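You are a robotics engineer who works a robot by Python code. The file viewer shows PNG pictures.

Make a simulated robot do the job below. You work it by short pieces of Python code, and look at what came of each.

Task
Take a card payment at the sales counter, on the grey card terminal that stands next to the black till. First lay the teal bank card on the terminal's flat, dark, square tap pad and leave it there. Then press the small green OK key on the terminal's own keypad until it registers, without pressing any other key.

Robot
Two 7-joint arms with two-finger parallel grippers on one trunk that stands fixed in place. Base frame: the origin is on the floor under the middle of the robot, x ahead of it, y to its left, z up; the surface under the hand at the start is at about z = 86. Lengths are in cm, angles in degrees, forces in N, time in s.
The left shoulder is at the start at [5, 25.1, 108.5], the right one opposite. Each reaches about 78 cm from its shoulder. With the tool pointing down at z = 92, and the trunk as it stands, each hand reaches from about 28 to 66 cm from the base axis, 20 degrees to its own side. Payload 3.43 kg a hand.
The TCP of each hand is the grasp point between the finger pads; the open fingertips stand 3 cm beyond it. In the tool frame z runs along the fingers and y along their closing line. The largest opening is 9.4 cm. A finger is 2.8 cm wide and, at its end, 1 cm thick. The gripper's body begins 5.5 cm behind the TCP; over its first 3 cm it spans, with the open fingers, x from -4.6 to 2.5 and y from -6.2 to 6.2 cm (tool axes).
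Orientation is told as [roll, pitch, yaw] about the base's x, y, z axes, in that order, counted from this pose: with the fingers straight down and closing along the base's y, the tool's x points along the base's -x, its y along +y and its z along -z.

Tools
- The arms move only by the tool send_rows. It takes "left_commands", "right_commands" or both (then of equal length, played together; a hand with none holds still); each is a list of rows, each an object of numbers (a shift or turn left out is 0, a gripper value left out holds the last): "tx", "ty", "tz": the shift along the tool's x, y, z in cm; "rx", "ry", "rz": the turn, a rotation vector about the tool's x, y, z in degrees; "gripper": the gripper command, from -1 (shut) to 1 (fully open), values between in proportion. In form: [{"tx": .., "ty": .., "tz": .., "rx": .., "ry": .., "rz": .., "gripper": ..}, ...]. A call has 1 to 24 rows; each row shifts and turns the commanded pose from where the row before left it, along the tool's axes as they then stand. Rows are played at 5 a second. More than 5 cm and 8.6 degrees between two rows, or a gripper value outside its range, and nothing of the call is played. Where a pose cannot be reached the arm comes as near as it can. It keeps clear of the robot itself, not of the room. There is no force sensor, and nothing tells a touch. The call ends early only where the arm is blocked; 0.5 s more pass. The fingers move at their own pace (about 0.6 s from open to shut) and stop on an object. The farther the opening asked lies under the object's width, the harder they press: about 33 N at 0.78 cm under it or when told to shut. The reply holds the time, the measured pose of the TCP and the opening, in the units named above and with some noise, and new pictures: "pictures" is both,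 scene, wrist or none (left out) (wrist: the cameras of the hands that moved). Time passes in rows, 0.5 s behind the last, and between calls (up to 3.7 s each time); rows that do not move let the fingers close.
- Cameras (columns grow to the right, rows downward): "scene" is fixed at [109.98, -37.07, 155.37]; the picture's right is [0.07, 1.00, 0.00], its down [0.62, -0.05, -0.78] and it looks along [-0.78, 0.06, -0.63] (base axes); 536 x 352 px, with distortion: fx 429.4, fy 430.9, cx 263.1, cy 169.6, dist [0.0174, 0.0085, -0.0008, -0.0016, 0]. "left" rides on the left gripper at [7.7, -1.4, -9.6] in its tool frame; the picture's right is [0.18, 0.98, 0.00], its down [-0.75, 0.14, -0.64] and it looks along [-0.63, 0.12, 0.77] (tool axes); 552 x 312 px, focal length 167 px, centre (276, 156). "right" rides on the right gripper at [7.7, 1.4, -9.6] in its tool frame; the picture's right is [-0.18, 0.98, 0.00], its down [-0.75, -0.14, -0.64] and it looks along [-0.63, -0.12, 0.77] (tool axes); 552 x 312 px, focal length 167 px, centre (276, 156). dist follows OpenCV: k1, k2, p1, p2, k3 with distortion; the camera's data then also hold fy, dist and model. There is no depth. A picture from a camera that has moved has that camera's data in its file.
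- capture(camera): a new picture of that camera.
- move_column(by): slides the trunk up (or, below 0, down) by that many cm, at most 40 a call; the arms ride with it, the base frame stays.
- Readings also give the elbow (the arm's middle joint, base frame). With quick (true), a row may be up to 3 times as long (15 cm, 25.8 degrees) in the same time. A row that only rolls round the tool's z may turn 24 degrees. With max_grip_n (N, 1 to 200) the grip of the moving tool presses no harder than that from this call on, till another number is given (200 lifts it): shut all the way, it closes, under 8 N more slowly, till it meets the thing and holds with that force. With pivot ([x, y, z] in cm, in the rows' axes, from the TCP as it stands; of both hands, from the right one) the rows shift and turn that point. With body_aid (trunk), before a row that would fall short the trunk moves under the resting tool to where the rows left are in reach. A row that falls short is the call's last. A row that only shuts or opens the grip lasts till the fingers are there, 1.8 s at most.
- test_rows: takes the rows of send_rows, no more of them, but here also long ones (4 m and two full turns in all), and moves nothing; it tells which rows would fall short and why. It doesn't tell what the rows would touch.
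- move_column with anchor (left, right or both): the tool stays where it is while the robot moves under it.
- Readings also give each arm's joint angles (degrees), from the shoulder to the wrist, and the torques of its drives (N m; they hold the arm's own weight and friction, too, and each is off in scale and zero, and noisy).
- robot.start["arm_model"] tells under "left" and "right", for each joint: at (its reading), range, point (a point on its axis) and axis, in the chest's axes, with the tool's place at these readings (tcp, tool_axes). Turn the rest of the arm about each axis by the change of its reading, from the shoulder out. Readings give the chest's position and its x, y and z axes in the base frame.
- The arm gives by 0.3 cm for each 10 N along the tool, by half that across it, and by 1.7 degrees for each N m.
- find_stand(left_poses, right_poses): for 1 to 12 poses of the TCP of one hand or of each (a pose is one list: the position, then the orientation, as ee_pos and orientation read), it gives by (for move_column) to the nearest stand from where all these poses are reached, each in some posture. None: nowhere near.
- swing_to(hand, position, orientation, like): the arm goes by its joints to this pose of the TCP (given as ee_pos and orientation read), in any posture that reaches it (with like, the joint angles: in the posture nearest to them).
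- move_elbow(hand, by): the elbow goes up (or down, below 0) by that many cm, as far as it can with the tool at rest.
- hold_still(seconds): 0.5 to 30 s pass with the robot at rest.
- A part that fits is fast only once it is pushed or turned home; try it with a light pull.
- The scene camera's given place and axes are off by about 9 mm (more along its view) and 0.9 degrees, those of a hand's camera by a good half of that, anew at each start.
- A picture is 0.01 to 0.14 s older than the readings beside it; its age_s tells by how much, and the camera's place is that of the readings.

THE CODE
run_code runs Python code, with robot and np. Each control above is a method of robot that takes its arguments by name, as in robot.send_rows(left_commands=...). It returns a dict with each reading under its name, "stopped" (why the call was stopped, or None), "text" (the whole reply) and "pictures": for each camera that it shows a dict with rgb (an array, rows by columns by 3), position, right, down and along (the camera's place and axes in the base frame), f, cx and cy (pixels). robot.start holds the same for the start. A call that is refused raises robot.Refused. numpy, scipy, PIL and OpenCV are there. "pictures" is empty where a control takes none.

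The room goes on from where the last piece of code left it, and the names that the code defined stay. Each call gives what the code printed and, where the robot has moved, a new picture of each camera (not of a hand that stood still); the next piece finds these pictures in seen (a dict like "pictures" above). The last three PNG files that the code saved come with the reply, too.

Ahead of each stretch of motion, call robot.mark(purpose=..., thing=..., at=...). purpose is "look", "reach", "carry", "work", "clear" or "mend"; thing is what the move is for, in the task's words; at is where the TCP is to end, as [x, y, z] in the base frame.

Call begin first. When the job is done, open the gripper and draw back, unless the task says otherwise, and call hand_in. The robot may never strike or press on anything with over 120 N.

Request:
begin()

```text
The code runs in /workdir/runs/start0.
time: 0.0
left_ee_pos: [33.96, -4.02, 123.99]
left_orientation: [-0.1, 0.1, 0.1]
left_gripper_width: 9.39
left_joint angles: [135.3, -5.8, -81.3, 55.8, -51.4, 115.2, -105.7]
left_joint torques: [9.14, 6.34, 4.6, -3.87, 0.01, 0.04, -0.04]
left_elbow: [25.5, 20.04, 129.69]
right_ee_pos: [30.18, -39.8, 118.27]
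right_orientation: [0.0, 0.0, 0.0]
right_gripper_width: 9.4
right_joint angles: [2.3, 122.0, 30.9, 99.1, -49.8, 112.4, -154.2]
right_joint torques: [4.72, 7.63, 4.42, -2.87, -0.12, 0.01, -0.19]
right_elbow: [6.14, -49.86, 125.12]
trunk travel left (down, up): [-30.0, 13.2]
chest position: [-0.05, -0.03, 108.62]
chest axes: [[1.0, 0.0, 0.0], [0.0, 1.0, 0.0], [0.0, 0.0, 1.0]]
at 0 s; pictures: scene, right, left
```

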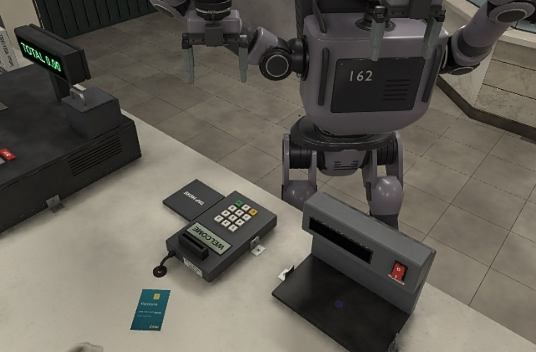

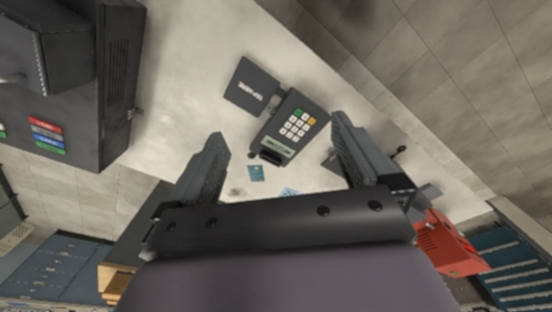

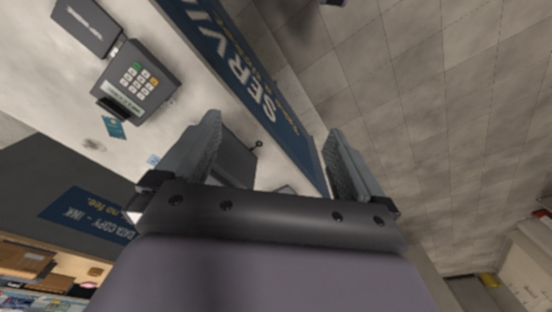

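```python
import cv2, json
from PIL import Image
S=robot.start
print(S.keys())
for k,p in S['pictures'].items():
    print(k,{a:(b if a!='rgb' else b.shape) for a,b in p.items()})
print(S['arm_model'])
def save(name,img,box=None,sc=3):
    if box is not None:
        x0,y0,x1,y1=box; img=img[y0:y1,x0:x1]
    im=cv2.resize(img,None,fx=sc,fy=sc,interpolation=cv2.INTER_CUBIC)
    Image.fromarray(im).save(name)
P0=S['pictures']
save('s.png',P0['scene']['rgb'],None,3)
save('r.png',P0['right']['rgb'],None,3)
save('l.png',P0['left']['rgb'],None,3)
```

```text
dict_keys(['stopped', 'text', 'time', 'left_ee_pos', 'left_orientation', 'left_gripper_width', 'left_joint angles', 'left_joint torques', 'left_elbow', 'right_ee_pos', 'right_orientation', 'right_gripper_width', 'right_joint angles', 'right_joint torques', 'right_elbow', 'trunk travel left (down, up)', 'chest position', 'chest axes', 'pictures', 'arm_model'])
scene {'position': array([109.98, -37.07, 155.37]), 'right': array([0.0727, 0.9974, 0.    ]), 'down': array([ 0.6237, -0.0455, -0.7803]), 'along': array([-0.7782,  0.0567, -0.6254]), 'f': 429.4, 'cx': 263.1, 'cy': 169.6, 'fy': 430.9, 'dist': array([ 0.0174,  0.0085, -0.0008, -0.0016,  0.    ]), 'model': 'radial', 'age_s': 0.077, 'rgb': (352, 536, 3)}
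right {'position': array([ 22.63, -38.26, 127.95]), 'right': array([ 1.824e-01,  9.832e-01, -7.000e-04]), 'down': array([ 0.7537, -0.1393,  0.6423]), 'along': array([ 0.6314, -0.1176, -0.7665]), 'f': 166.7, 'cx': 276.0, 'cy': 156.0, 'age_s': 0.053, 'rgb': (312, 552, 3)}
left {'position': array([ 26.14,  -5.42, 133.65]), 'right': array([-0.1858,  0.9826, -0.0022]), 'down': array([0.7528, 0.1438, 0.6425]), 'along': array([ 0.6316,  0.1177, -0.7664]), 'f': 166.7, 'cx': 276.0, 'cy': 156.0, 'age_s': 0.046, 'rgb': (312, 552, 3)}
{'left': {'at': [135.28, -5.84, -81.3, 55.81, -51.35, 115.16, -105.7], 'range': [[-66.0, 170.0], [-23.0, 147.0], [-147.0, 147.0], [2.0, 144.0], [-164.0, 164.0], [-115.0, 115.0], [-172.0, 172.0]], 'point': [[5.0, 18.67, 0.0], [5.0, 25.11, 0.0], [11.25, 24.21, 6.31], [25.48, 20.12, 21.11], [29.1, 13.04, 26.16], [33.92, -4.01, 34.51], [33.92, -4.02, 29.01]], 'axis': [[0.0, -1.0, 0.0], [-0.7106, 0.0, 0.7036], [-0.7, 0.1017, -0.7069], [0.6916, -0.1505, -0.7065], [-0.2459, 0.8706, -0.4262], [0.9623, 0.2719, 0.0001], [-0.0004, 0.001, 1.0]], 'slides': [False, False, False, False, False, False, False], 'tcp': [33.92, -4.03, 15.51], 'tool_axes': [[-1.0, -0.0013, -0.0004], [-0.0013, 1.0, -0.001], [0.0004, -0.001, -1.0]]}, 'right': {'at': [2.31, 121.99, 30.95, 99.06, -49.78, 112.4, -154.22], 'range': [[-66.0, 170.0], [-23.0, 147.0], [-147.0, 147.0], [2.0, 144.0], [-164.0, 164.0], [-115.0, 115.0], [-172.0, 172.0]], 'point': [[5.0, -18.67, 0.0], [5.0, -25.11, 0.0], [4.81, -32.69, 4.73], [6.04, -49.81, 16.69], [13.94, -47.69, 21.4], [30.24, -39.81, 28.86], [30.24, -39.8, 23.36]], 'axis': [[0.0, -1.0, 0.0], [-0.9992, 0.0, -0.0403], [-0.0213, -0.8481, 0.5293], [-0.5431, 0.4543, 0.7061], [0.8323, 0.4025, 0.3812], [-0.4355, 0.9002, 0.0003], [0.0, 0.0003, -1.0]], 'slides':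 [False, False, False, False, False, False, False], 'tcp': [30.24, -39.8, 9.86], 'tool_axes': [[-1.0, -0.0007, 0.0], [-0.0007, 1.0, 0.0003], [0.0, 0.0003, -1.0]]}}
at 0 s; pictures: s.png, r.png, l.png
```

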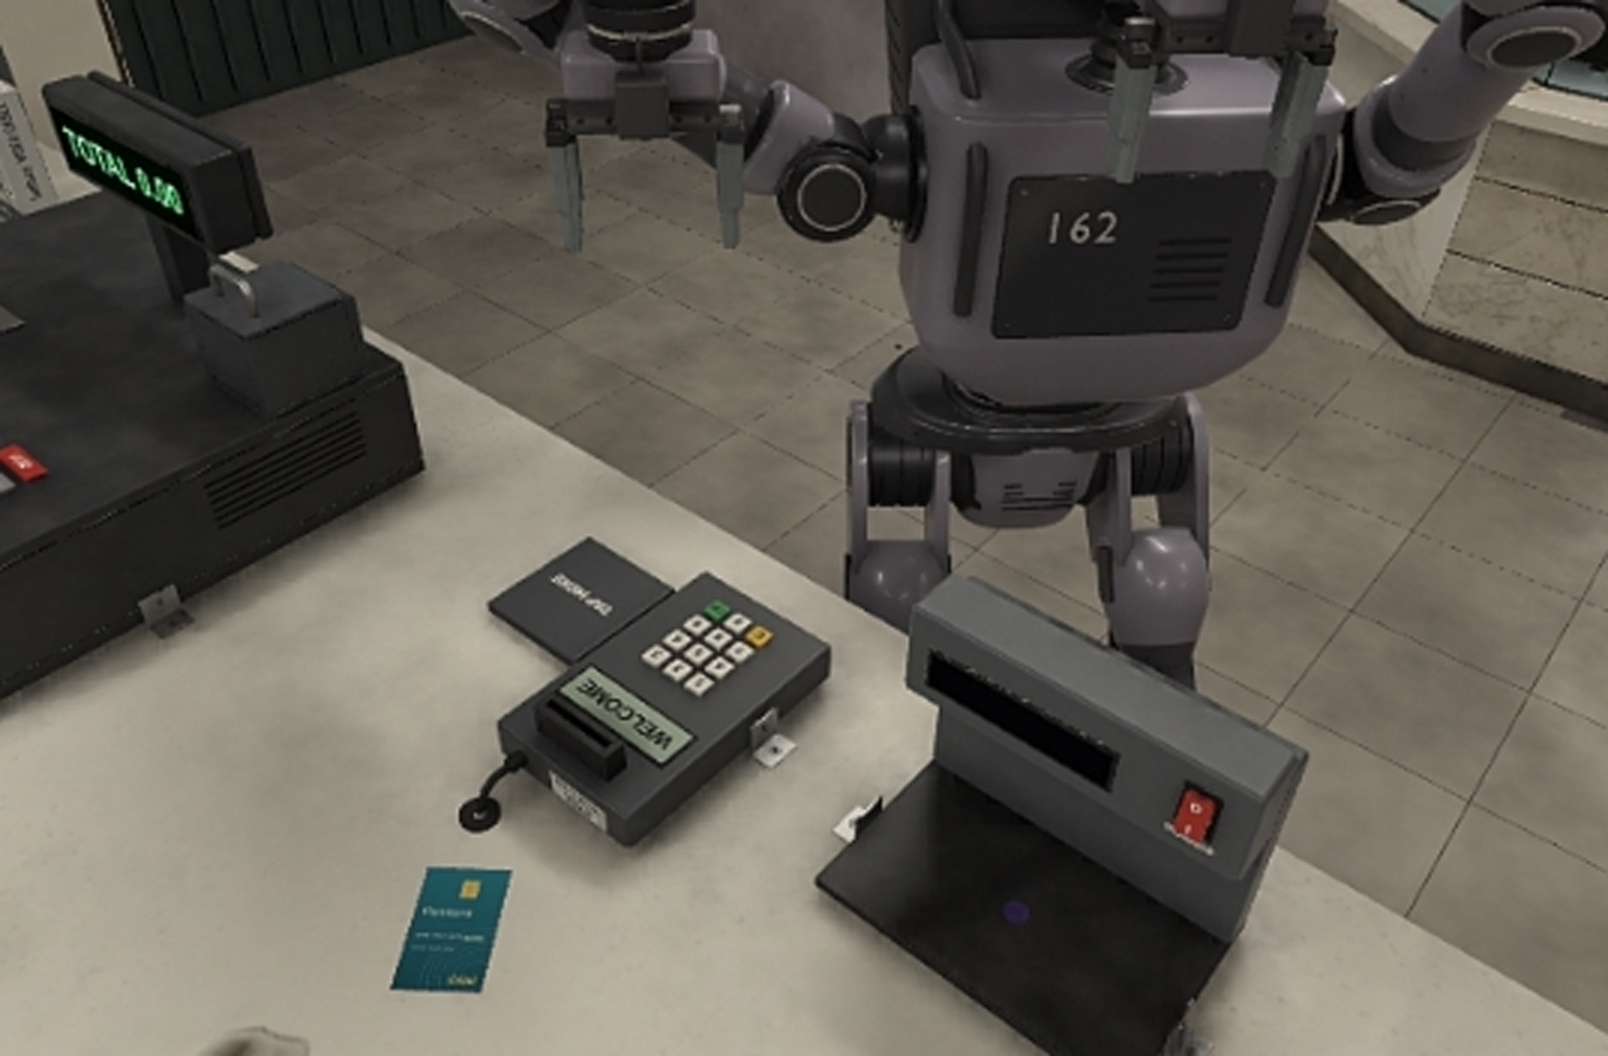

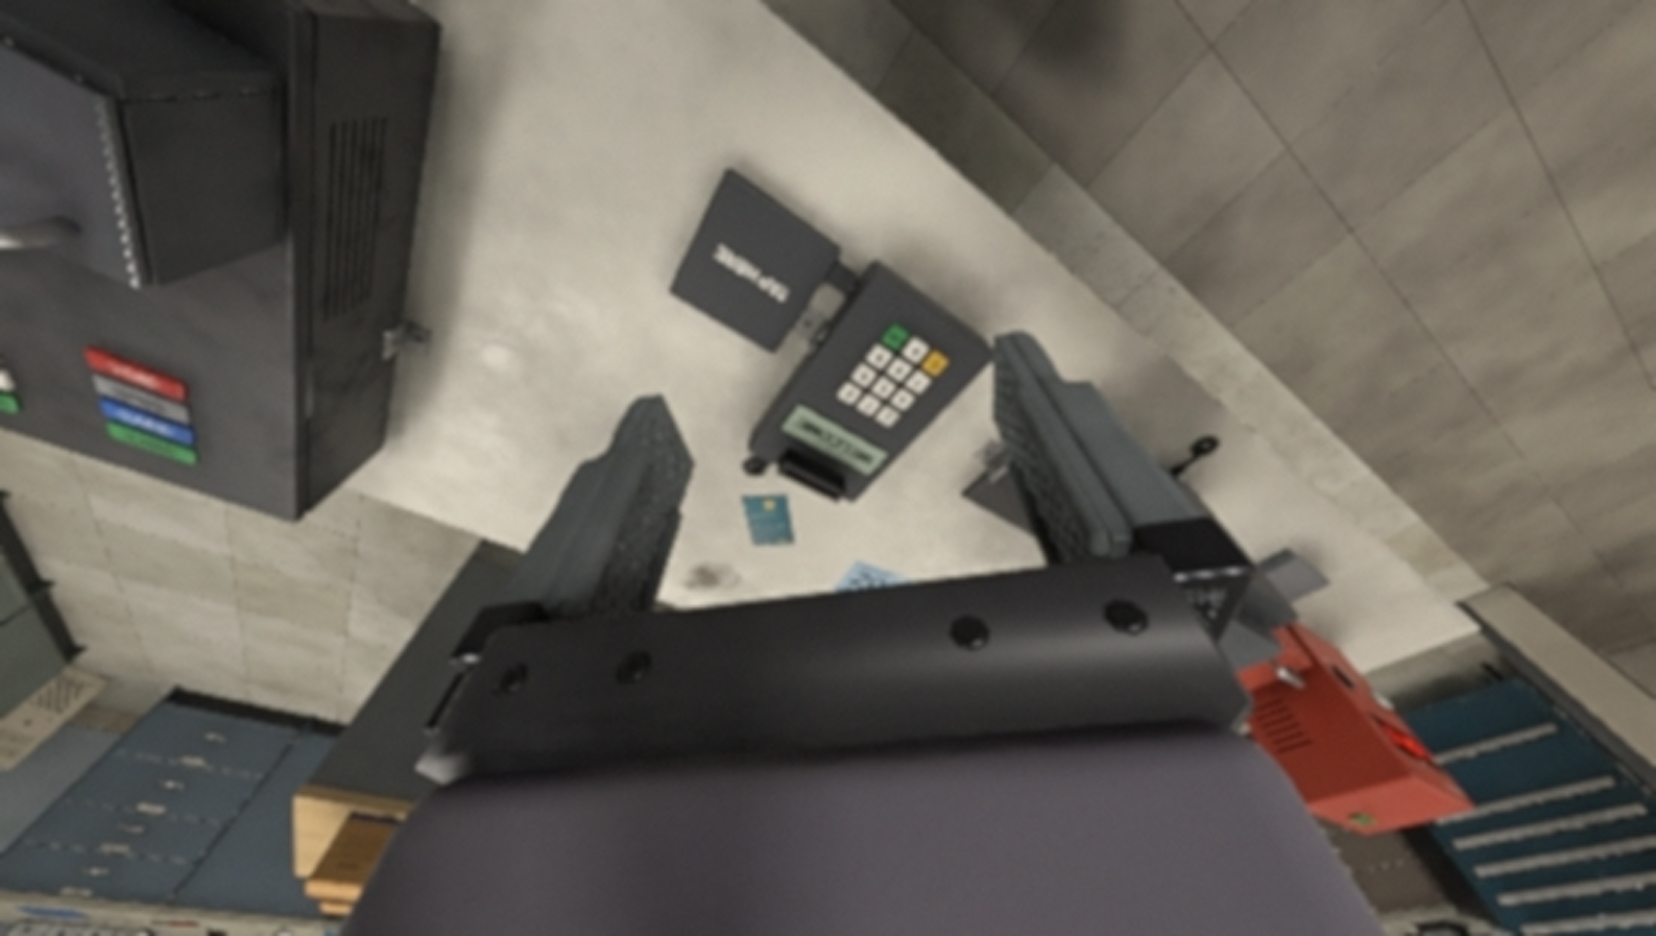

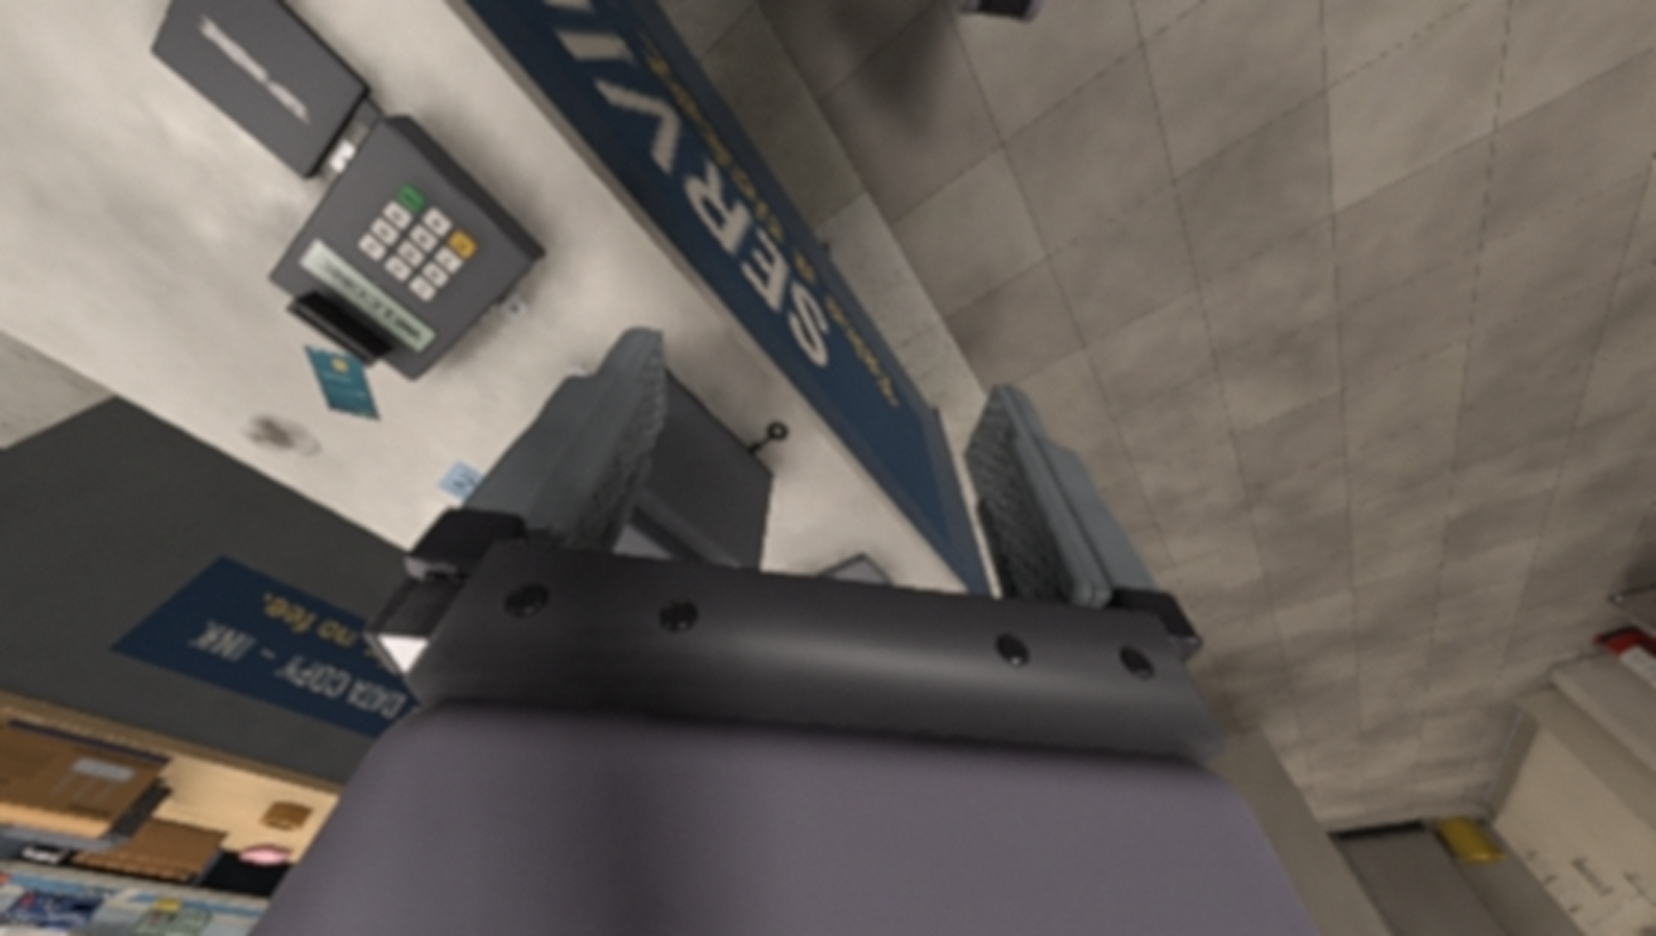

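```python
def grid(name,img,box,sc=8,step=10):
    x0,y0,x1,y1=box
    im=cv2.resize(img[y0:y1,x0:x1],None,fx=sc,fy=sc,interpolation=cv2.INTER_CUBIC).copy()
    for x in range((x0+step-1)//step*step,x1,step):
        X=int((x-x0+0.5)*sc); cv2.line(im,(X,0),(X,10),(255,255,0),1); cv2.putText(im,str(x),(X-12,24),0,0.4,(255,255,0),1)
    for y in range((y0+step-1)//step*step,y1,step):
        Y=int((y-y0+0.5)*sc); cv2.line(im,(0,Y),(10,Y),(255,255,0),1); cv2.putText(im,str(y),(12,Y+4),0,0.4,(255,255,0),1)
    Image.fromarray(im).save(name)
grid('s.png',P0['scene']['rgb'],(120,170,290,340),8)
grid('r.png',P0['right']['rgb'],(210,45,350,195),8)
grid('l.png',P0['left']['rgb'],(40,0,190,150),8)
```

```text
at 0 s; pictures: s.png, r.png, l.png
```

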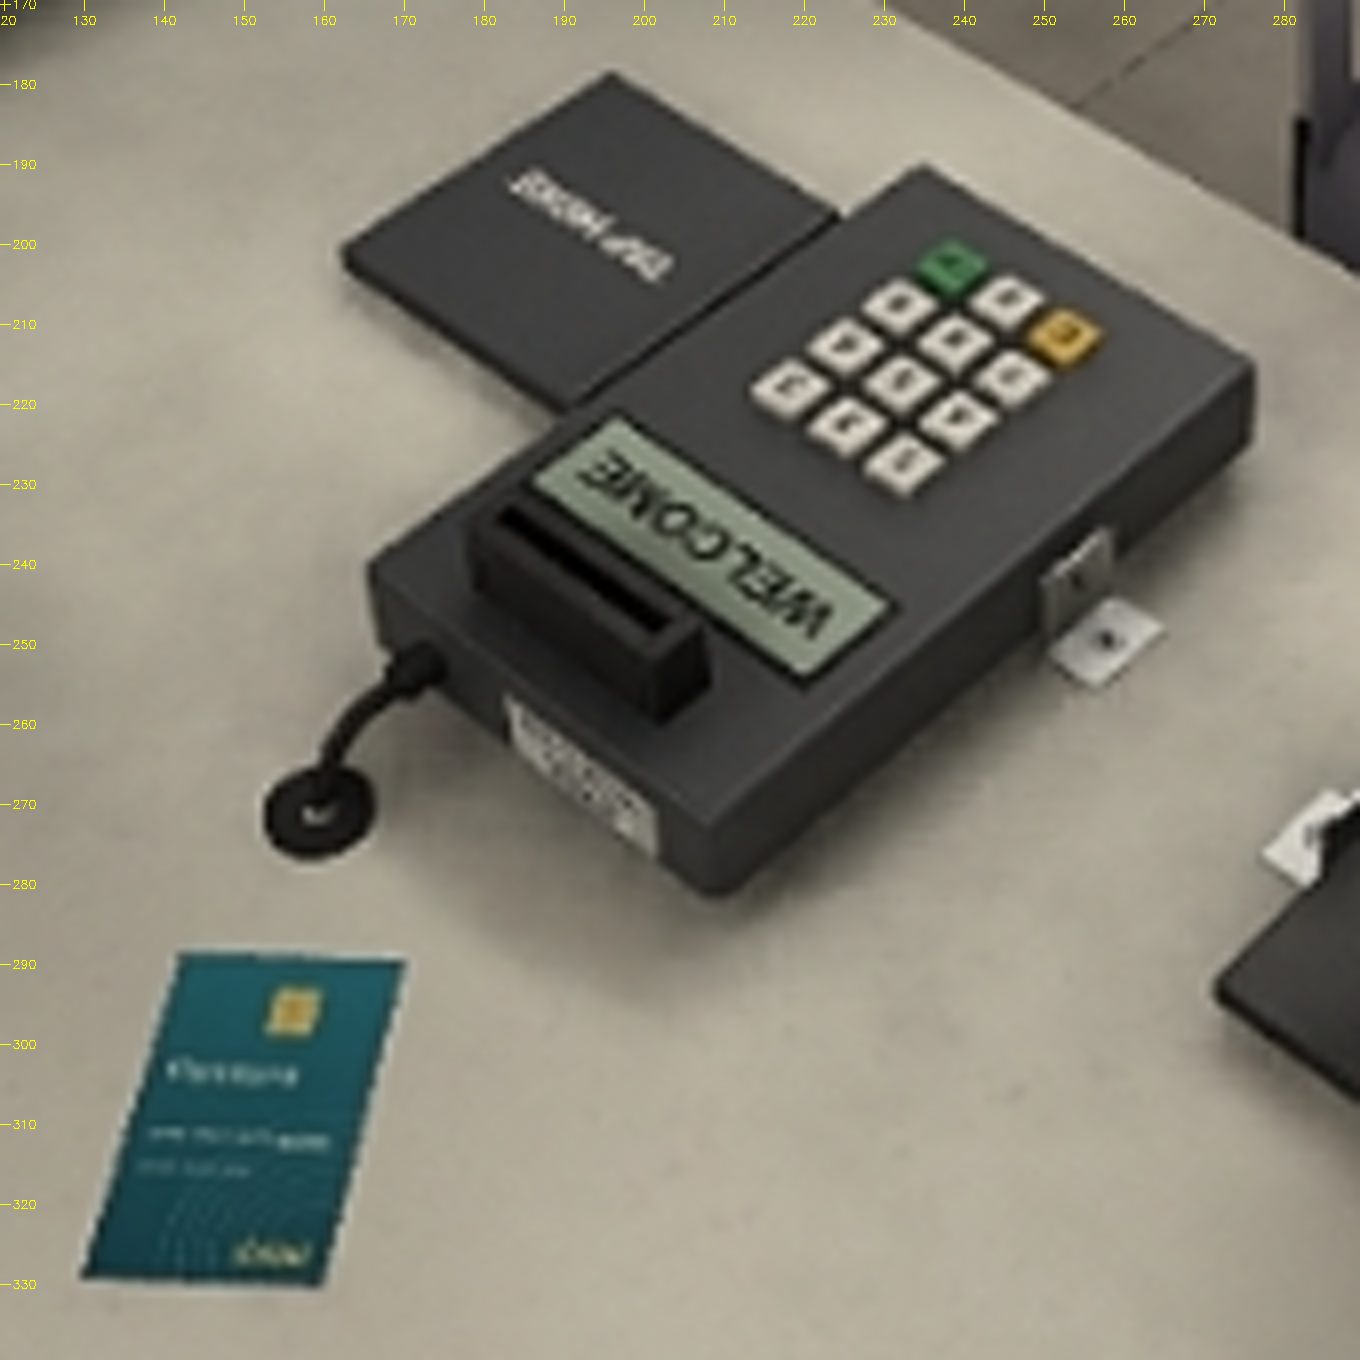

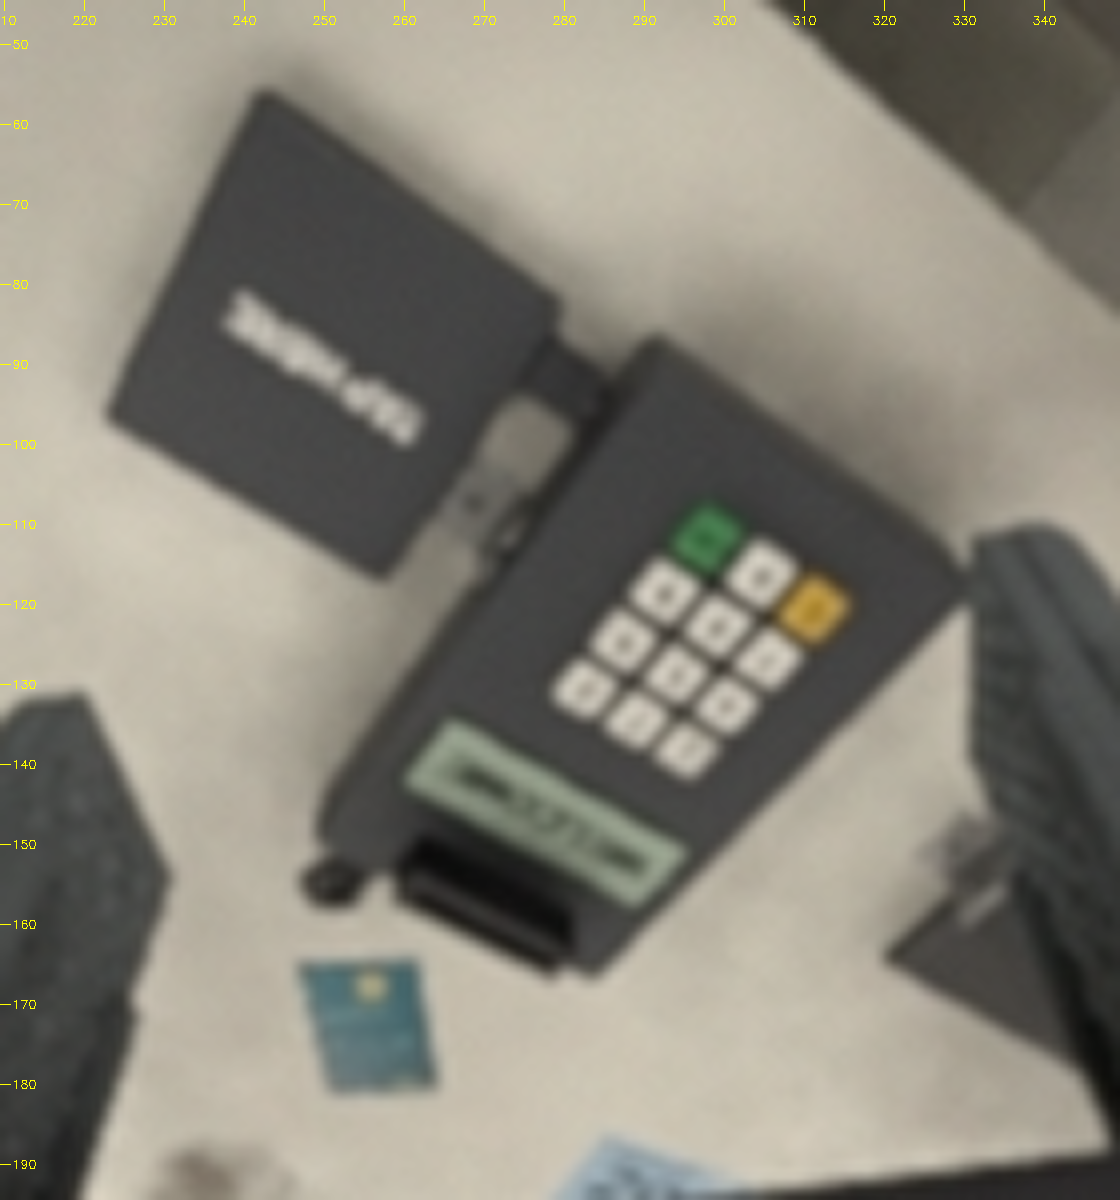

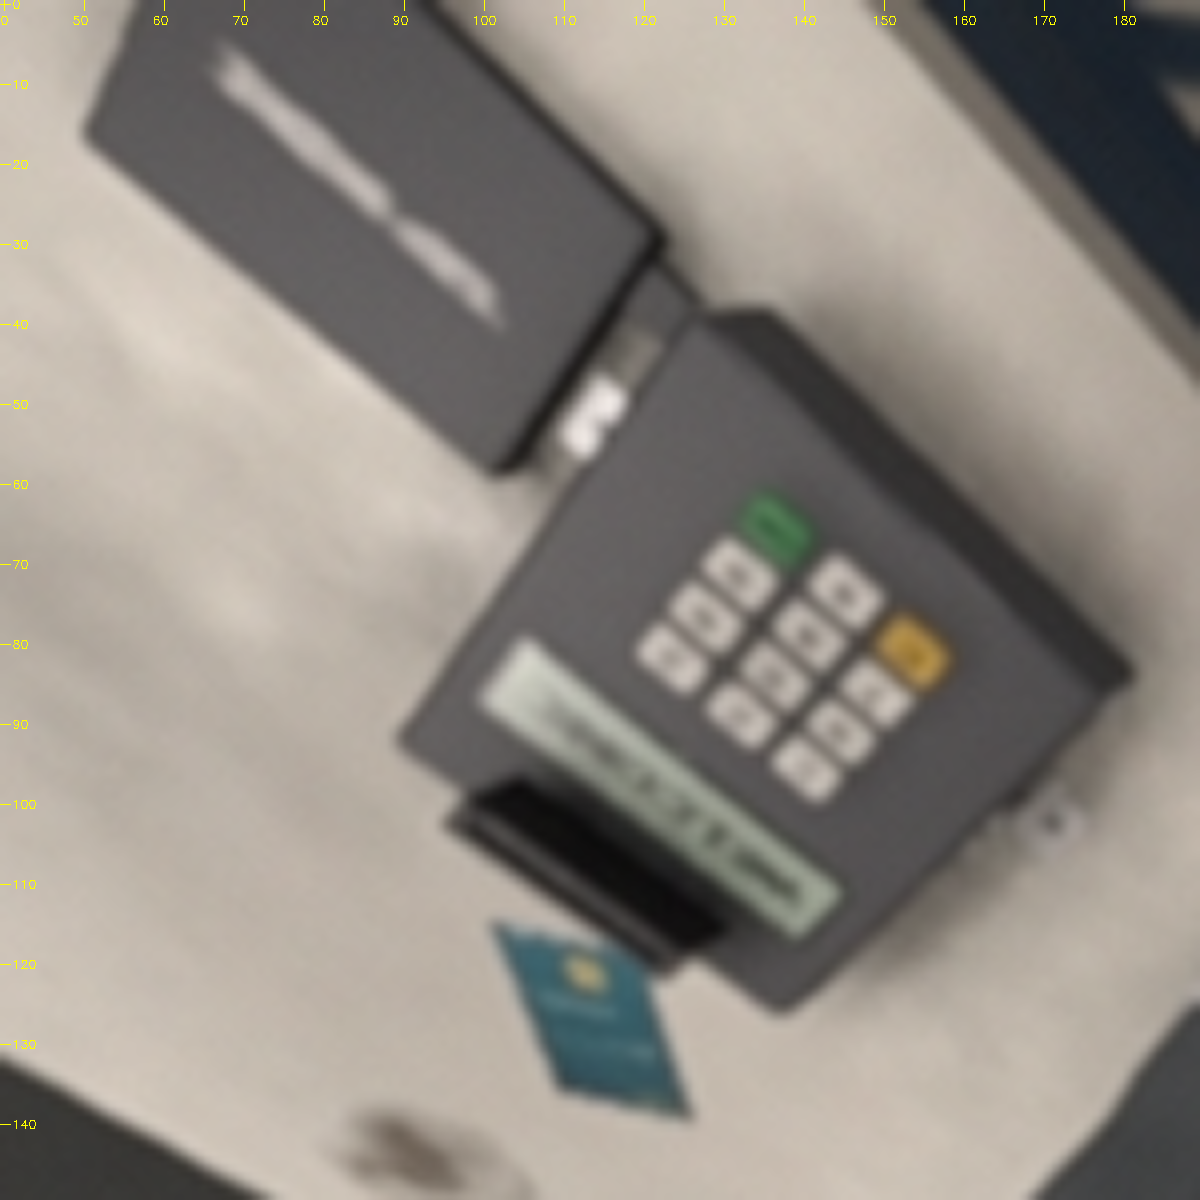

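```python
from scipy.spatial.transform import Rotation as Rot
from scipy.optimize import least_squares
def camR(p): return np.array([p['right'],p['down'],p['along']])
def proj(p,X,d=None):
    R=camR(p); C=np.array(p['position'],float)
    if d is not None:
        C=C+R.T@d[:3]; R=Rot.from_rotvec(np.radians(d[3:])).as_matrix()@R
    Xc=(np.atleast_2d(X)-C)@R.T
    x=Xc[:,0]/Xc[:,2]; y=Xc[:,1]/Xc[:,2]
    if 'dist' in p:
        k1,k2,p1,p2,k3=p['dist']; r2=x*x+y*y; g=1+k1*r2+k2*r2**2+k3*r2**3
        x,y=x*g+2*p1*x*y+p2*(r2+2*x*x), y*g+p1*(r2+2*y*y)+2*p2*x*y
    return np.c_[p['f']*x+p['cx'],p.get('fy',p['f'])*y+p['cy']]
def ray(p,uv,d=None):
    R=camR(p); C=np.array(p['position'],float)
    if d is not None:
        C=C+R.T@d[:3]; R=Rot.from_rotvec(np.radians(d[3:])).as_matrix()@R
    K=np.array([[p['f'],0,p['cx']],[0,p.get('fy',p['f']),p['cy']],[0,0,1]])
    xy=cv2.undistortPoints(np.array(uv,float).reshape(1,1,2),K,np.array(p.get('dist',np.zeros(5)),float)).ravel()
    v=R.T@np.array([xy[0],xy[1],1]); return C,v/np.linalg.norm(v)
def onz(p,uv,z,d=None):
    C,v=ray(p,uv,d); return C+v*(z-C[2])/v[2]
def tri(obs):
    A=np.zeros((3,3));b=np.zeros(3)
    for C,v in obs:
        M=np.eye(3)-np.outer(v,v);A+=M;b+=M@C
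    return np.linalg.solve(A,b)
def z(box,sc,X,Y): return (box[0]+X/sc-0.5, box[1]+Y/sc-0.5)
s=lambda X,Y:z((120,170),8,X,Y); r=lambda X,Y:z((210,45),8,X,Y); l=lambda X,Y:z((40,0),8,X,Y)
O={
'c1':dict(scene=s(178,952),right=r(297,962),left=l(491,921)),
'c2':dict(scene=s(408,961),right=r(416,959)),
'c3':dict(scene=s(323,1287),right=r(438,1089),left=l(694,1120)),
'c4':dict(scene=s(80,1278),right=r(329,1093),left=l(558,1090)),
'chip':dict(scene=s(293,1011),right=r(370,987),left=l(585,972)),
'ok':dict(scene=s(953,264),right=r(707,538),left=l(776,528)),
'k0':dict(scene=s(1007,299),right=r(761,575),left=l(845,592)),
'kC':dict(scene=s(1065,335),right=r(813,610),left=l(913,653)),
'k9':dict(scene=s(900,302),right=r(664,592),left=l(740,573)),
'k8':dict(scene=s(956,338),right=r(717,626),left=l(809,634)),
'k7':dict(scene=s(1014,375),right=r(768,659),left=l(877,693)),
'k3':dict(scene=s(789,384),right=r(585,690),left=l(673,659)),
'k2':dict(scene=s(846,423),right=r(637,720),left=l(741,715)),
'k1':dict(scene=s(904,462),right=r(687,750),left=l(807,769)),
'p1':dict(scene=s(612,70),right=r(261,88)),
'p2':dict(scene=s(338,251),right=r(104,417),left=l(82,135)),
'p3':dict(right=r(383,582),left=l(495,472)),
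'p4':dict(scene=s(838,210),right=r(561,303),left=l(655,235)),
'd1':dict(scene=s(616,416),right=r(449,718),left=l(524,636)),
'd2':dict(scene=s(531,481),right=r(403,778),left=l(477,700)),
'd3':dict(scene=s(805,677),right=r(640,907),left=l(799,941)),
'd4':dict(scene=s(890,606),right=r(686,853),left=l(843,895)),
'scr':dict(scene=s(1106,640),left=l(1052,822)),
'grom':dict(scene=s(318,812),right=r(332,884)),
}
names=list(O)
X0=np.array([tri([ray(P0[c],uv) for c,uv in O[n].items()]) for n in names])
cams=['scene','right','left']
def res(x):
    d=x[:18].reshape(3,6); X=x[18:].reshape(-1,3); out=[]
    for i,n in enumerate(names):
        for c,uv in O[n].items():
            out+=list((proj(P0[c],X[i],d[cams.index(c)])[0]-uv)/0.4)
    out+=list(d[0]/np.array([.5,.5,.8,.55,.55,.55]))+list(d[1]/np.array([.3,.3,.4,.33,.33,.33]))+list(d[2]/np.array([.3,.3,.4,.33,.33,.33]))
    return np.array(out)
sol=least_squares(res,np.r_[np.zeros(18),X0.ravel()])
D=sol.x[:18].reshape(3,6); X=sol.x[18:].reshape(-1,3)
np.set_printoptions(precision=2,suppress=True,linewidth=150)
print(D, np.sqrt(np.mean(sol.fun**2)))
for n,a,b in zip(names,X0,X): print(n,a,b)
W=dict(zip(names,X))
for a,b in [('c1','c2'),('c2','c3'),('c3','c4'),('c4','c1'),('p1','p2'),('p2','p3'),('p3','p4'),('p4','p1'),('ok','k0'),('ok','k9'),('ok','kC'),('ok','k3')]:
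    v=W[b]-W[a]; print(a,b,np.linalg.norm(v),np.degrees(np.arctan2(v[1],v[0])))
```

```text
[[ 0.33  0.12 -0.22 -0.1  -0.5   0.46]
 [ 0.04  0.    0.01 -0.09 -0.07 -0.01]
 [-0.13 -0.07 -0.14  0.09  0.4  -0.  ]] 0.43853998900600305
c1 [ 59.08 -55.5   86.14] [ 58.87 -55.11  86.4 ]
c2 [ 59.45 -50.53  86.65] [ 59.44 -49.82  86.47]
c3 [ 67.89 -51.25  86.12] [ 67.69 -50.87  86.33]
c4 [ 67.33 -56.45  86.09] [ 67.11 -56.1   86.31]
chip [ 60.86 -52.7   86.22] [ 60.66 -52.31  86.46]
ok [ 40.79 -36.6   90.37] [ 40.69 -36.23  90.69]
k0 [ 42.27 -35.13  90.4 ] [ 42.17 -34.78  90.7 ]
kC [ 43.75 -33.62  90.39] [ 43.65 -33.27  90.69]
k9 [ 42.28 -38.07  90.43] [ 42.17 -37.69  90.74]
k8 [ 43.75 -36.58  90.43] [ 43.63 -36.22  90.74]
k7 [ 45.23 -35.08  90.42] [ 45.12 -34.73  90.71]
k3 [ 45.3  -41.01  90.47] [ 45.16 -40.63  90.77]
k2 [ 46.75 -39.52  90.44] [ 46.62 -39.16  90.74]
k1 [ 48.23 -38.02  90.44] [ 48.09 -37.68  90.72]
p1 [ 27.56 -47.09  87.24] [ 27.54 -46.42  87.21]
p2 [ 35.19 -54.51  86.65] [ 35.07 -53.97  87.08]
p3 [ 42.44 -47.16  85.97] [ 41.88 -46.81  87.17]
p4 [ 34.5  -39.92  86.81] [ 34.46 -39.48  87.17]
d1 [ 45.72 -45.65  90.03] [ 45.55 -45.24  90.34]
d2 [ 47.94 -47.76  90.12] [ 47.75 -47.36  90.42]
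d3 [ 55.02 -40.51  90.26] [ 54.87 -40.18  90.5 ]
d4 [ 52.85 -38.47  90.18] [ 52.71 -38.13  90.45]
scr [ 50.74 -33.12  86.  ] [ 50.71 -32.62  86.48]
grom [ 54.91 -53.04  86.59] [ 54.88 -52.39  86.43]
c1 c2 5.320489182267126 83.85938830292127
c2 c3 8.321330844153252 -7.218525528329034
c3 c4 5.262029271650211 -96.36466161657283
c4 c1 8.29937213917874 173.1805499542922
p1 p2 10.666357538673557 -45.11208509168625
p2 p3 9.886148639197478 46.41700964589268
p3 p4 10.440482892004168 135.36499668577835
p4 p1 9.79542248179305 -134.88811113925593
ok k0 2.073938083755693 44.41059115696255
ok k9 2.086674461836532 -44.59861166075387
ok kC 4.18384766960283 44.88016128567724
ok k3 6.277674999980254 -44.528578795154345
at 0 s; pictures: none, as the robot has not moved
```

```python
grid('s.png',P0['scene']['rgb'],(170,0,450,100),5)
grid('r.png',P0['right']['rgb'],(160,100,420,220),6)
grid('l.png',P0['left']['rgb'],(150,95,410,215),6)
AM=S['arm_model']['right']
def fk(q,chest=np.array([0,0,108.5])):
    R=np.eye(3);t=np.zeros(3);pts=[]
    for i in range(7):
        p=np.array(AM['point'][i]);a=np.array(AM['axis'][i]);a=a/np.linalg.norm(a)
        pts.append(R@p+t+chest)
        Ri=Rot.from_rotvec(a*np.radians(q[i]-AM['at'][i])).as_matrix()
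        t=R@(p-Ri@p)+t; R=R@Ri
    return R@np.array(AM['tcp'])+t+chest, R@np.array(AM['tool_axes']).T, np.array(pts)
q=np.array(AM['at'])
for e in [2,5,10,15,20,25,30,40,60,100,144]:
    q[3]=e; _,_,pts=fk(q); print(e,np.linalg.norm(pts[5]-pts[1]))
```

```text
2 58.62746869136848
5 58.68530764388481
10 58.692344680644766
15 58.58768702281702
20 58.37153405088175
25 58.04429755565298
30 57.60660096148235
40 56.403371891511156
60 52.721957955804726
100 40.71608497452723
144 21.920466175022725
at 0 s; pictures: s.png, r.png, l.png
```

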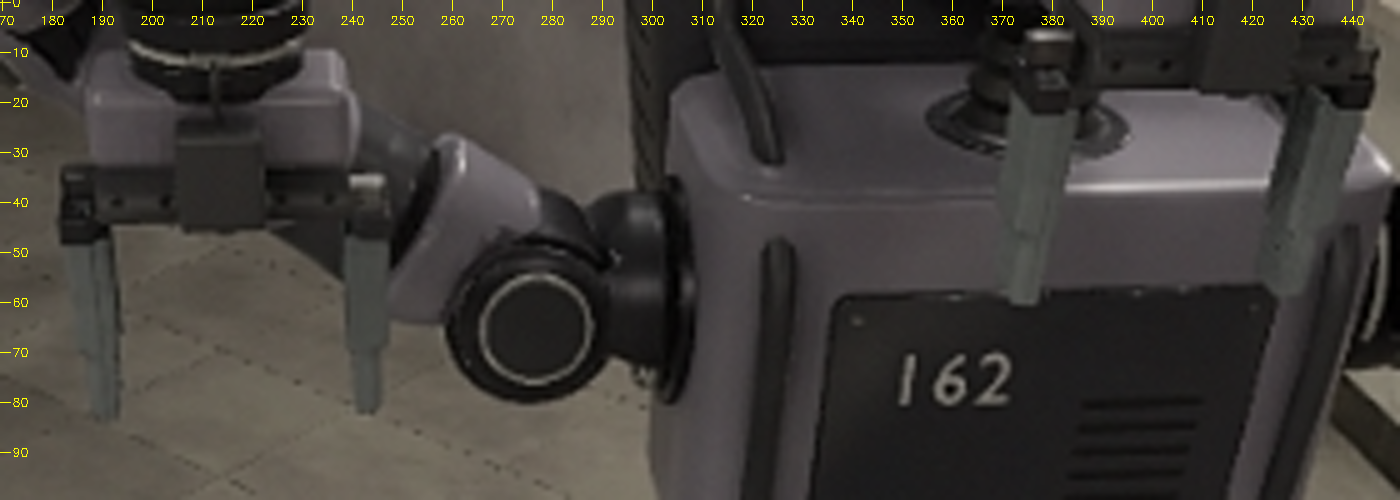

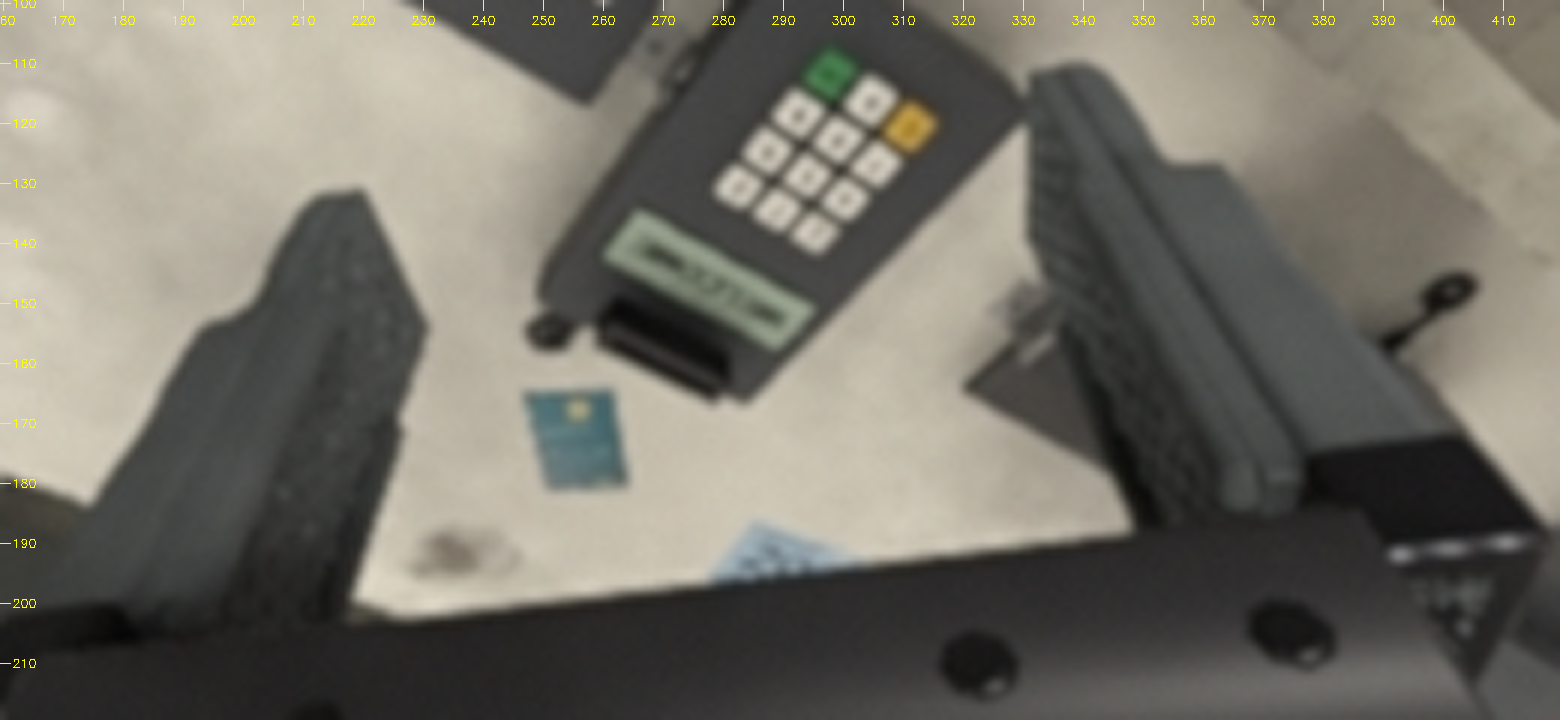

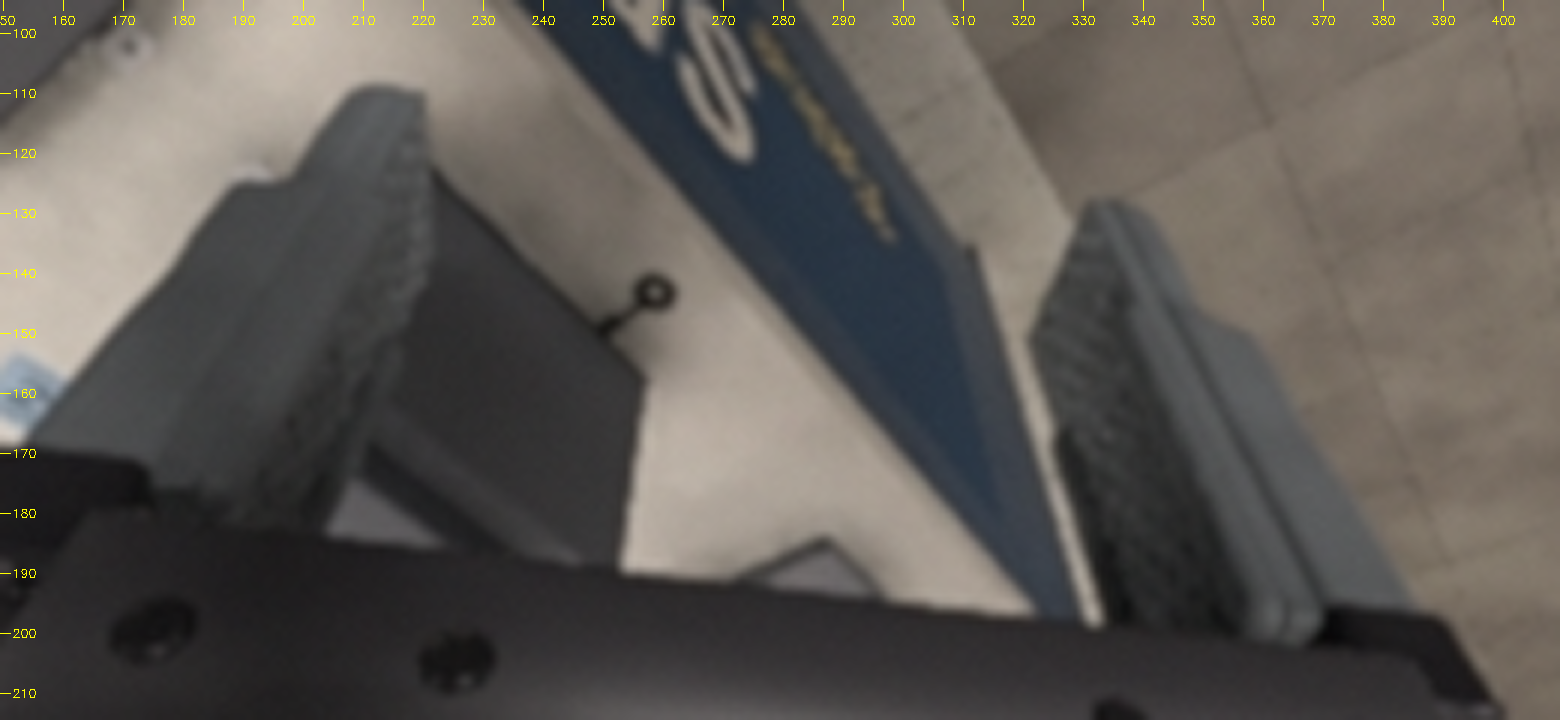

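```python
R0=np.diag([-1.,1,-1])
def oriR(o): return Rot.from_euler('xyz',o,degrees=True).as_matrix()@R0
def Rori(R): return Rot.from_matrix(R@R0.T).as_euler('xyz',degrees=True)
def tool_pt(cam,hand,st,uv,y):
    R=oriR(st[hand+'_orientation']); t=np.array(st[hand+'_ee_pos'])
    C,v=ray(cam,uv); C=R.T@(C-t); v=R.T@v
    return C+v*(y-C[1])/v[1]
rr=lambda X,Y:z((160,100),6,X,Y); ll=lambda X,Y:z((150,95),6,X,Y)
for uv,y in [(rr(363,188),-4.7),(rr(429,328),-4.7),(rr(398,415),-4.7),(rr(1030,72),4.7),(rr(1029,238),4.7),(rr(1062,330),4.7)]:
    print('R',tool_pt(P0['right'],'right',S,uv,y))
for uv,y in [(ll(424,92),-4.7),(ll(433,255),-4.7),(ll(1090,202),4.7),(ll(1030,340),4.7)]:
    print('L',tool_pt(P0['left'],'left',S,uv,y))
Rr=oriR(S['right_orientation']);tr=np.array(S['right_ee_pos'])
for pt in [(1.4,-4.7,3),(-1.4,-4.7,3),(1.4,4.7,3),(-1.4,4.7,3),(1.4,5.7,3),(1.4,-5.7,3)]:
    u=proj(P0['right'],tr+Rr@pt)[0]; us=proj(P0['scene'],tr+Rr@pt,D[0])[0];us0=proj(P0['scene'],tr+Rr@pt)[0]
    print(pt,(u-(160,100)+.5)*6,(us-(170,0)+.5)*5,(us0-(170,0)+.5)*5)
print(Rr.T@(P0['right']['position']-tr))
cc=np.mean([W[k] for k in ['c1','c2','c3','c4']],0); print(cc)
for tilt in [10,15,20,25,30,35]:
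    R=oriR([0,-tilt,-7]); tip=cc; tcp=tip-R@np.array([1.4,0,3]); w=tcp-19*R[:,2]
    print(tilt,R[:,2],tcp,np.linalg.norm(w-[5,-25.1,108.5]), robot.find_stand(right_poses=[list(tcp)+[0,-tilt,-7]])['text'])
```

```text
R [ 0.88 -4.7   2.94]
R [-1.84 -4.7   2.97]
R [-1.78 -4.7   0.88]
R [1.22 4.7  2.42]
R [-1.26  4.7   2.22]
R [-1.53  4.7   0.47]
L [ 1.43 -4.7   2.77]
L [-1.32 -4.7   3.  ]
L [1.34 4.7  3.05]
L [-1.17  4.7   2.94]
(1.4, -4.7, 3) [349.85 154.82] [119.09 381.83] [141.69 383.02]
(-1.4, -4.7, 3) [419.9  306.11] [115.52 413.89] [138.57 415.21]
(1.4, 4.7, 3) [1019.35   40.45] [349.32 376.92] [372.02 375.75]
(-1.4, 4.7, 3) [1015.64  216.37] [351.55 408.6 ] [374.71 407.54]
(1.4, 5.7, 3) [1097.21   27.14] [373.6  376.39] [396.33 374.97]
(1.4, -5.7, 3) [284.65 165.96] [ 94.37 382.35] [116.99 383.78]
[ 7.55  1.54 -9.68]
[ 63.28 -52.97  86.38]
10 [ 0.17 -0.02 -0.98] [ 64.13 -53.08  89.58] 62.28980297931201 by: None
15 [ 0.26 -0.03 -0.97] [ 63.85 -53.04  89.64] 60.5011855759106 by: None
20 [ 0.34 -0.04 -0.94] [ 63.56 -53.01  89.68] 58.75450408616003 by: None
25 [ 0.42 -0.05 -0.91] [ 63.28 -52.97  89.69] 57.06750160921025 by: None
30 [ 0.5  -0.06 -0.87] [ 62.99 -52.94  89.68] 55.45903421257354 by: 0.0
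35 [ 0.57 -0.07 -0.82] [ 62.71 -52.9   89.64] 53.948896571487786 by: 0.0
at 0 s; pictures: scene
```

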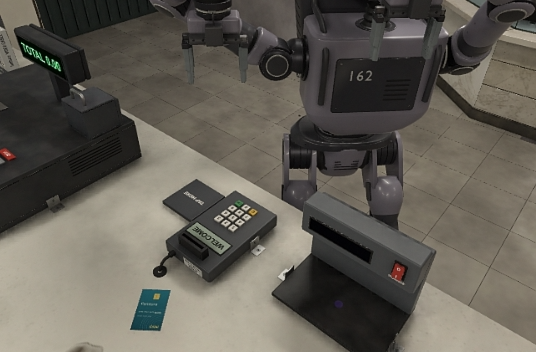

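```python
sc0=P0['scene'];rc0=P0['right'];lc0=P0['left']
def T3(**k): return tri([ray(P0[c],uv,D[cams.index(c)]) for c,uv in k.items()])
u3=lambda X,Y:z((0,0),3,X,Y)
print('slot',T3(scene=s(465,530),right=r(395,895),left=l(445,824)),T3(scene=s(650,660),right=r(553,977),left=l(665,978)))
print('term corners',[onz(sc0,s(*p),90.4,D[0]) for p in [(366,568),(715,825),(1256,362),(922,163)]])
print('till base',onz(sc0,u3(424,468),86.4,D[0]),onz(sc0,u3(0,700),86.4,D[0]),onz(rc0,u3(440,25),86.4,D[1]),onz(rc0,u3(385,445),86.4,D[1]))
print('till top',T3(scene=u3(403,365),right=u3(292,-20)), 'box',T3(scene=u3(245,335),right=u3(140,287)),T3(scene=u3(353,295),right=u3(118,97)))
print('uv', [onz(sc0,u3(*p),87,D[0]) for p in [(815,880),(935,765),(1230,940)]])
print('edge',[onz(sc0,u3(*p),86.4,D[0]) for p in [(420,362),(900,628),(1608,1035)]])
lo=np.array(AM['range'])[:,0];hi=np.array(AM['range'])[:,1]
def ik(p,R,q0,w=0.002,chest=np.array([0,0,108.5])):
    def f(q):
        t,Rq,_=fk(q,chest); return np.r_[t-p,np.degrees(Rot.from_matrix(Rq@R.T).as_rotvec())*0.3,w*(q-q0)]
    so=least_squares(f,np.clip(q0,lo+1,hi-1),bounds=(lo,hi)); return so.x,np.linalg.norm(so.fun[:6])
def mkR(yaw,tilt,flip=False):
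    R=oriR([0,-tilt,yaw]); return R@np.diag([-1.,-1,1]) if flip else R
q0=np.array(S['right_joint angles'])
for flip in [False,True]:
    for tilt in [25,30]:
        R1=mkR(-7,tilt,flip); p1=cc-mkR(-7,tilt)@np.array([1.4,0,3])
        q=q0.copy(); Rs=oriR([0,0,0]); 
        for sgn in ([1] if not flip else [1,-1]):
            q=q0.copy();em=0
            for a in np.linspace(0,1,15):
                R=mkR(-7*a,tilt*a)@Rot.from_rotvec([0,0,sgn*np.pi*a*flip]).as_matrix()
                q,e=ik(tr+(p1-tr)*a,R,q);em=max(em,e)
            print(flip,sgn,tilt,q,em,fk(q)[2][3], 'cam',p1+R1@np.array([7.7,1.4,-9.6]))
```

```text
slot [ 51.24 -48.43  92.37] [ 55.88 -43.65  92.54]
term corners [array([ 50.55, -51.17,  90.4 ]), array([ 59.07, -42.29,  90.4 ]), array([ 44.72, -28.22,  90.4 ]), array([ 36.12, -36.97,  90.4 ])]
till base [ 16.21 -61.58  86.4 ] [ 42.32 -87.31  86.4 ] [ 17.   -61.77  86.4 ] [ 45.1  -89.34  86.4 ]
till top [ 15.83 -61.55  96.76] box [ 24.99 -70.09 105.48] [ 19.26 -63.47 105.52]
uv [array([ 61.85, -30.81,  87.  ]), array([ 53.2, -21.8,  87. ]), array([67.71, -6.21, 87.  ])]
edge [array([ -1.51, -64.51,  86.4 ]), array([ 39.1 , -22.18,  86.4 ]), array([74.59, 13.49, 86.4 ])]
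False 1 25 [ -66.    137.17   28.45   54.31  -54.58   39.44 -172.  ] 2.5298728569286735 [ 26.24 -44.65 116.04] cam [ 52.49 -50.24  95.14]
False 1 30 [ -66.    134.65   30.12   56.62  -57.14   35.42 -172.  ] 1.689473956239762 [ 25.46 -45.58 115.72] cam [ 51.78 -50.15  94.14]
True 1 25 [-66.   147.     5.28  46.22 -11.02  39.55 -18.64] 1.2040316153863337 [ 28.7  -41.17 116.88] cam [ 66.01 -54.72 101.64]
True -1 25 [ -66.    147.     -5.49   41.86 -164.    -47.98 -172.  ] 14.119429607324282 [ 28.51 -41.48 116.8 ] cam [ 66.01 -54.72 101.64]
True 1 30 [-66.   147.     3.29  47.46  -5.21  35.53 -22.9 ] 0.17390154091502646 [ 28.67 -41.23 116.86] cam [ 64.67 -54.56 101.84]
True -1 30 [ -66.    147.     -5.28   42.94 -164.    -44.55 -172.  ] 14.145536546189321 [ 28.52 -41.47 116.8 ] cam [ 64.67 -54.56 101.84]
at 0 s; pictures: none, as the robot has not moved
```

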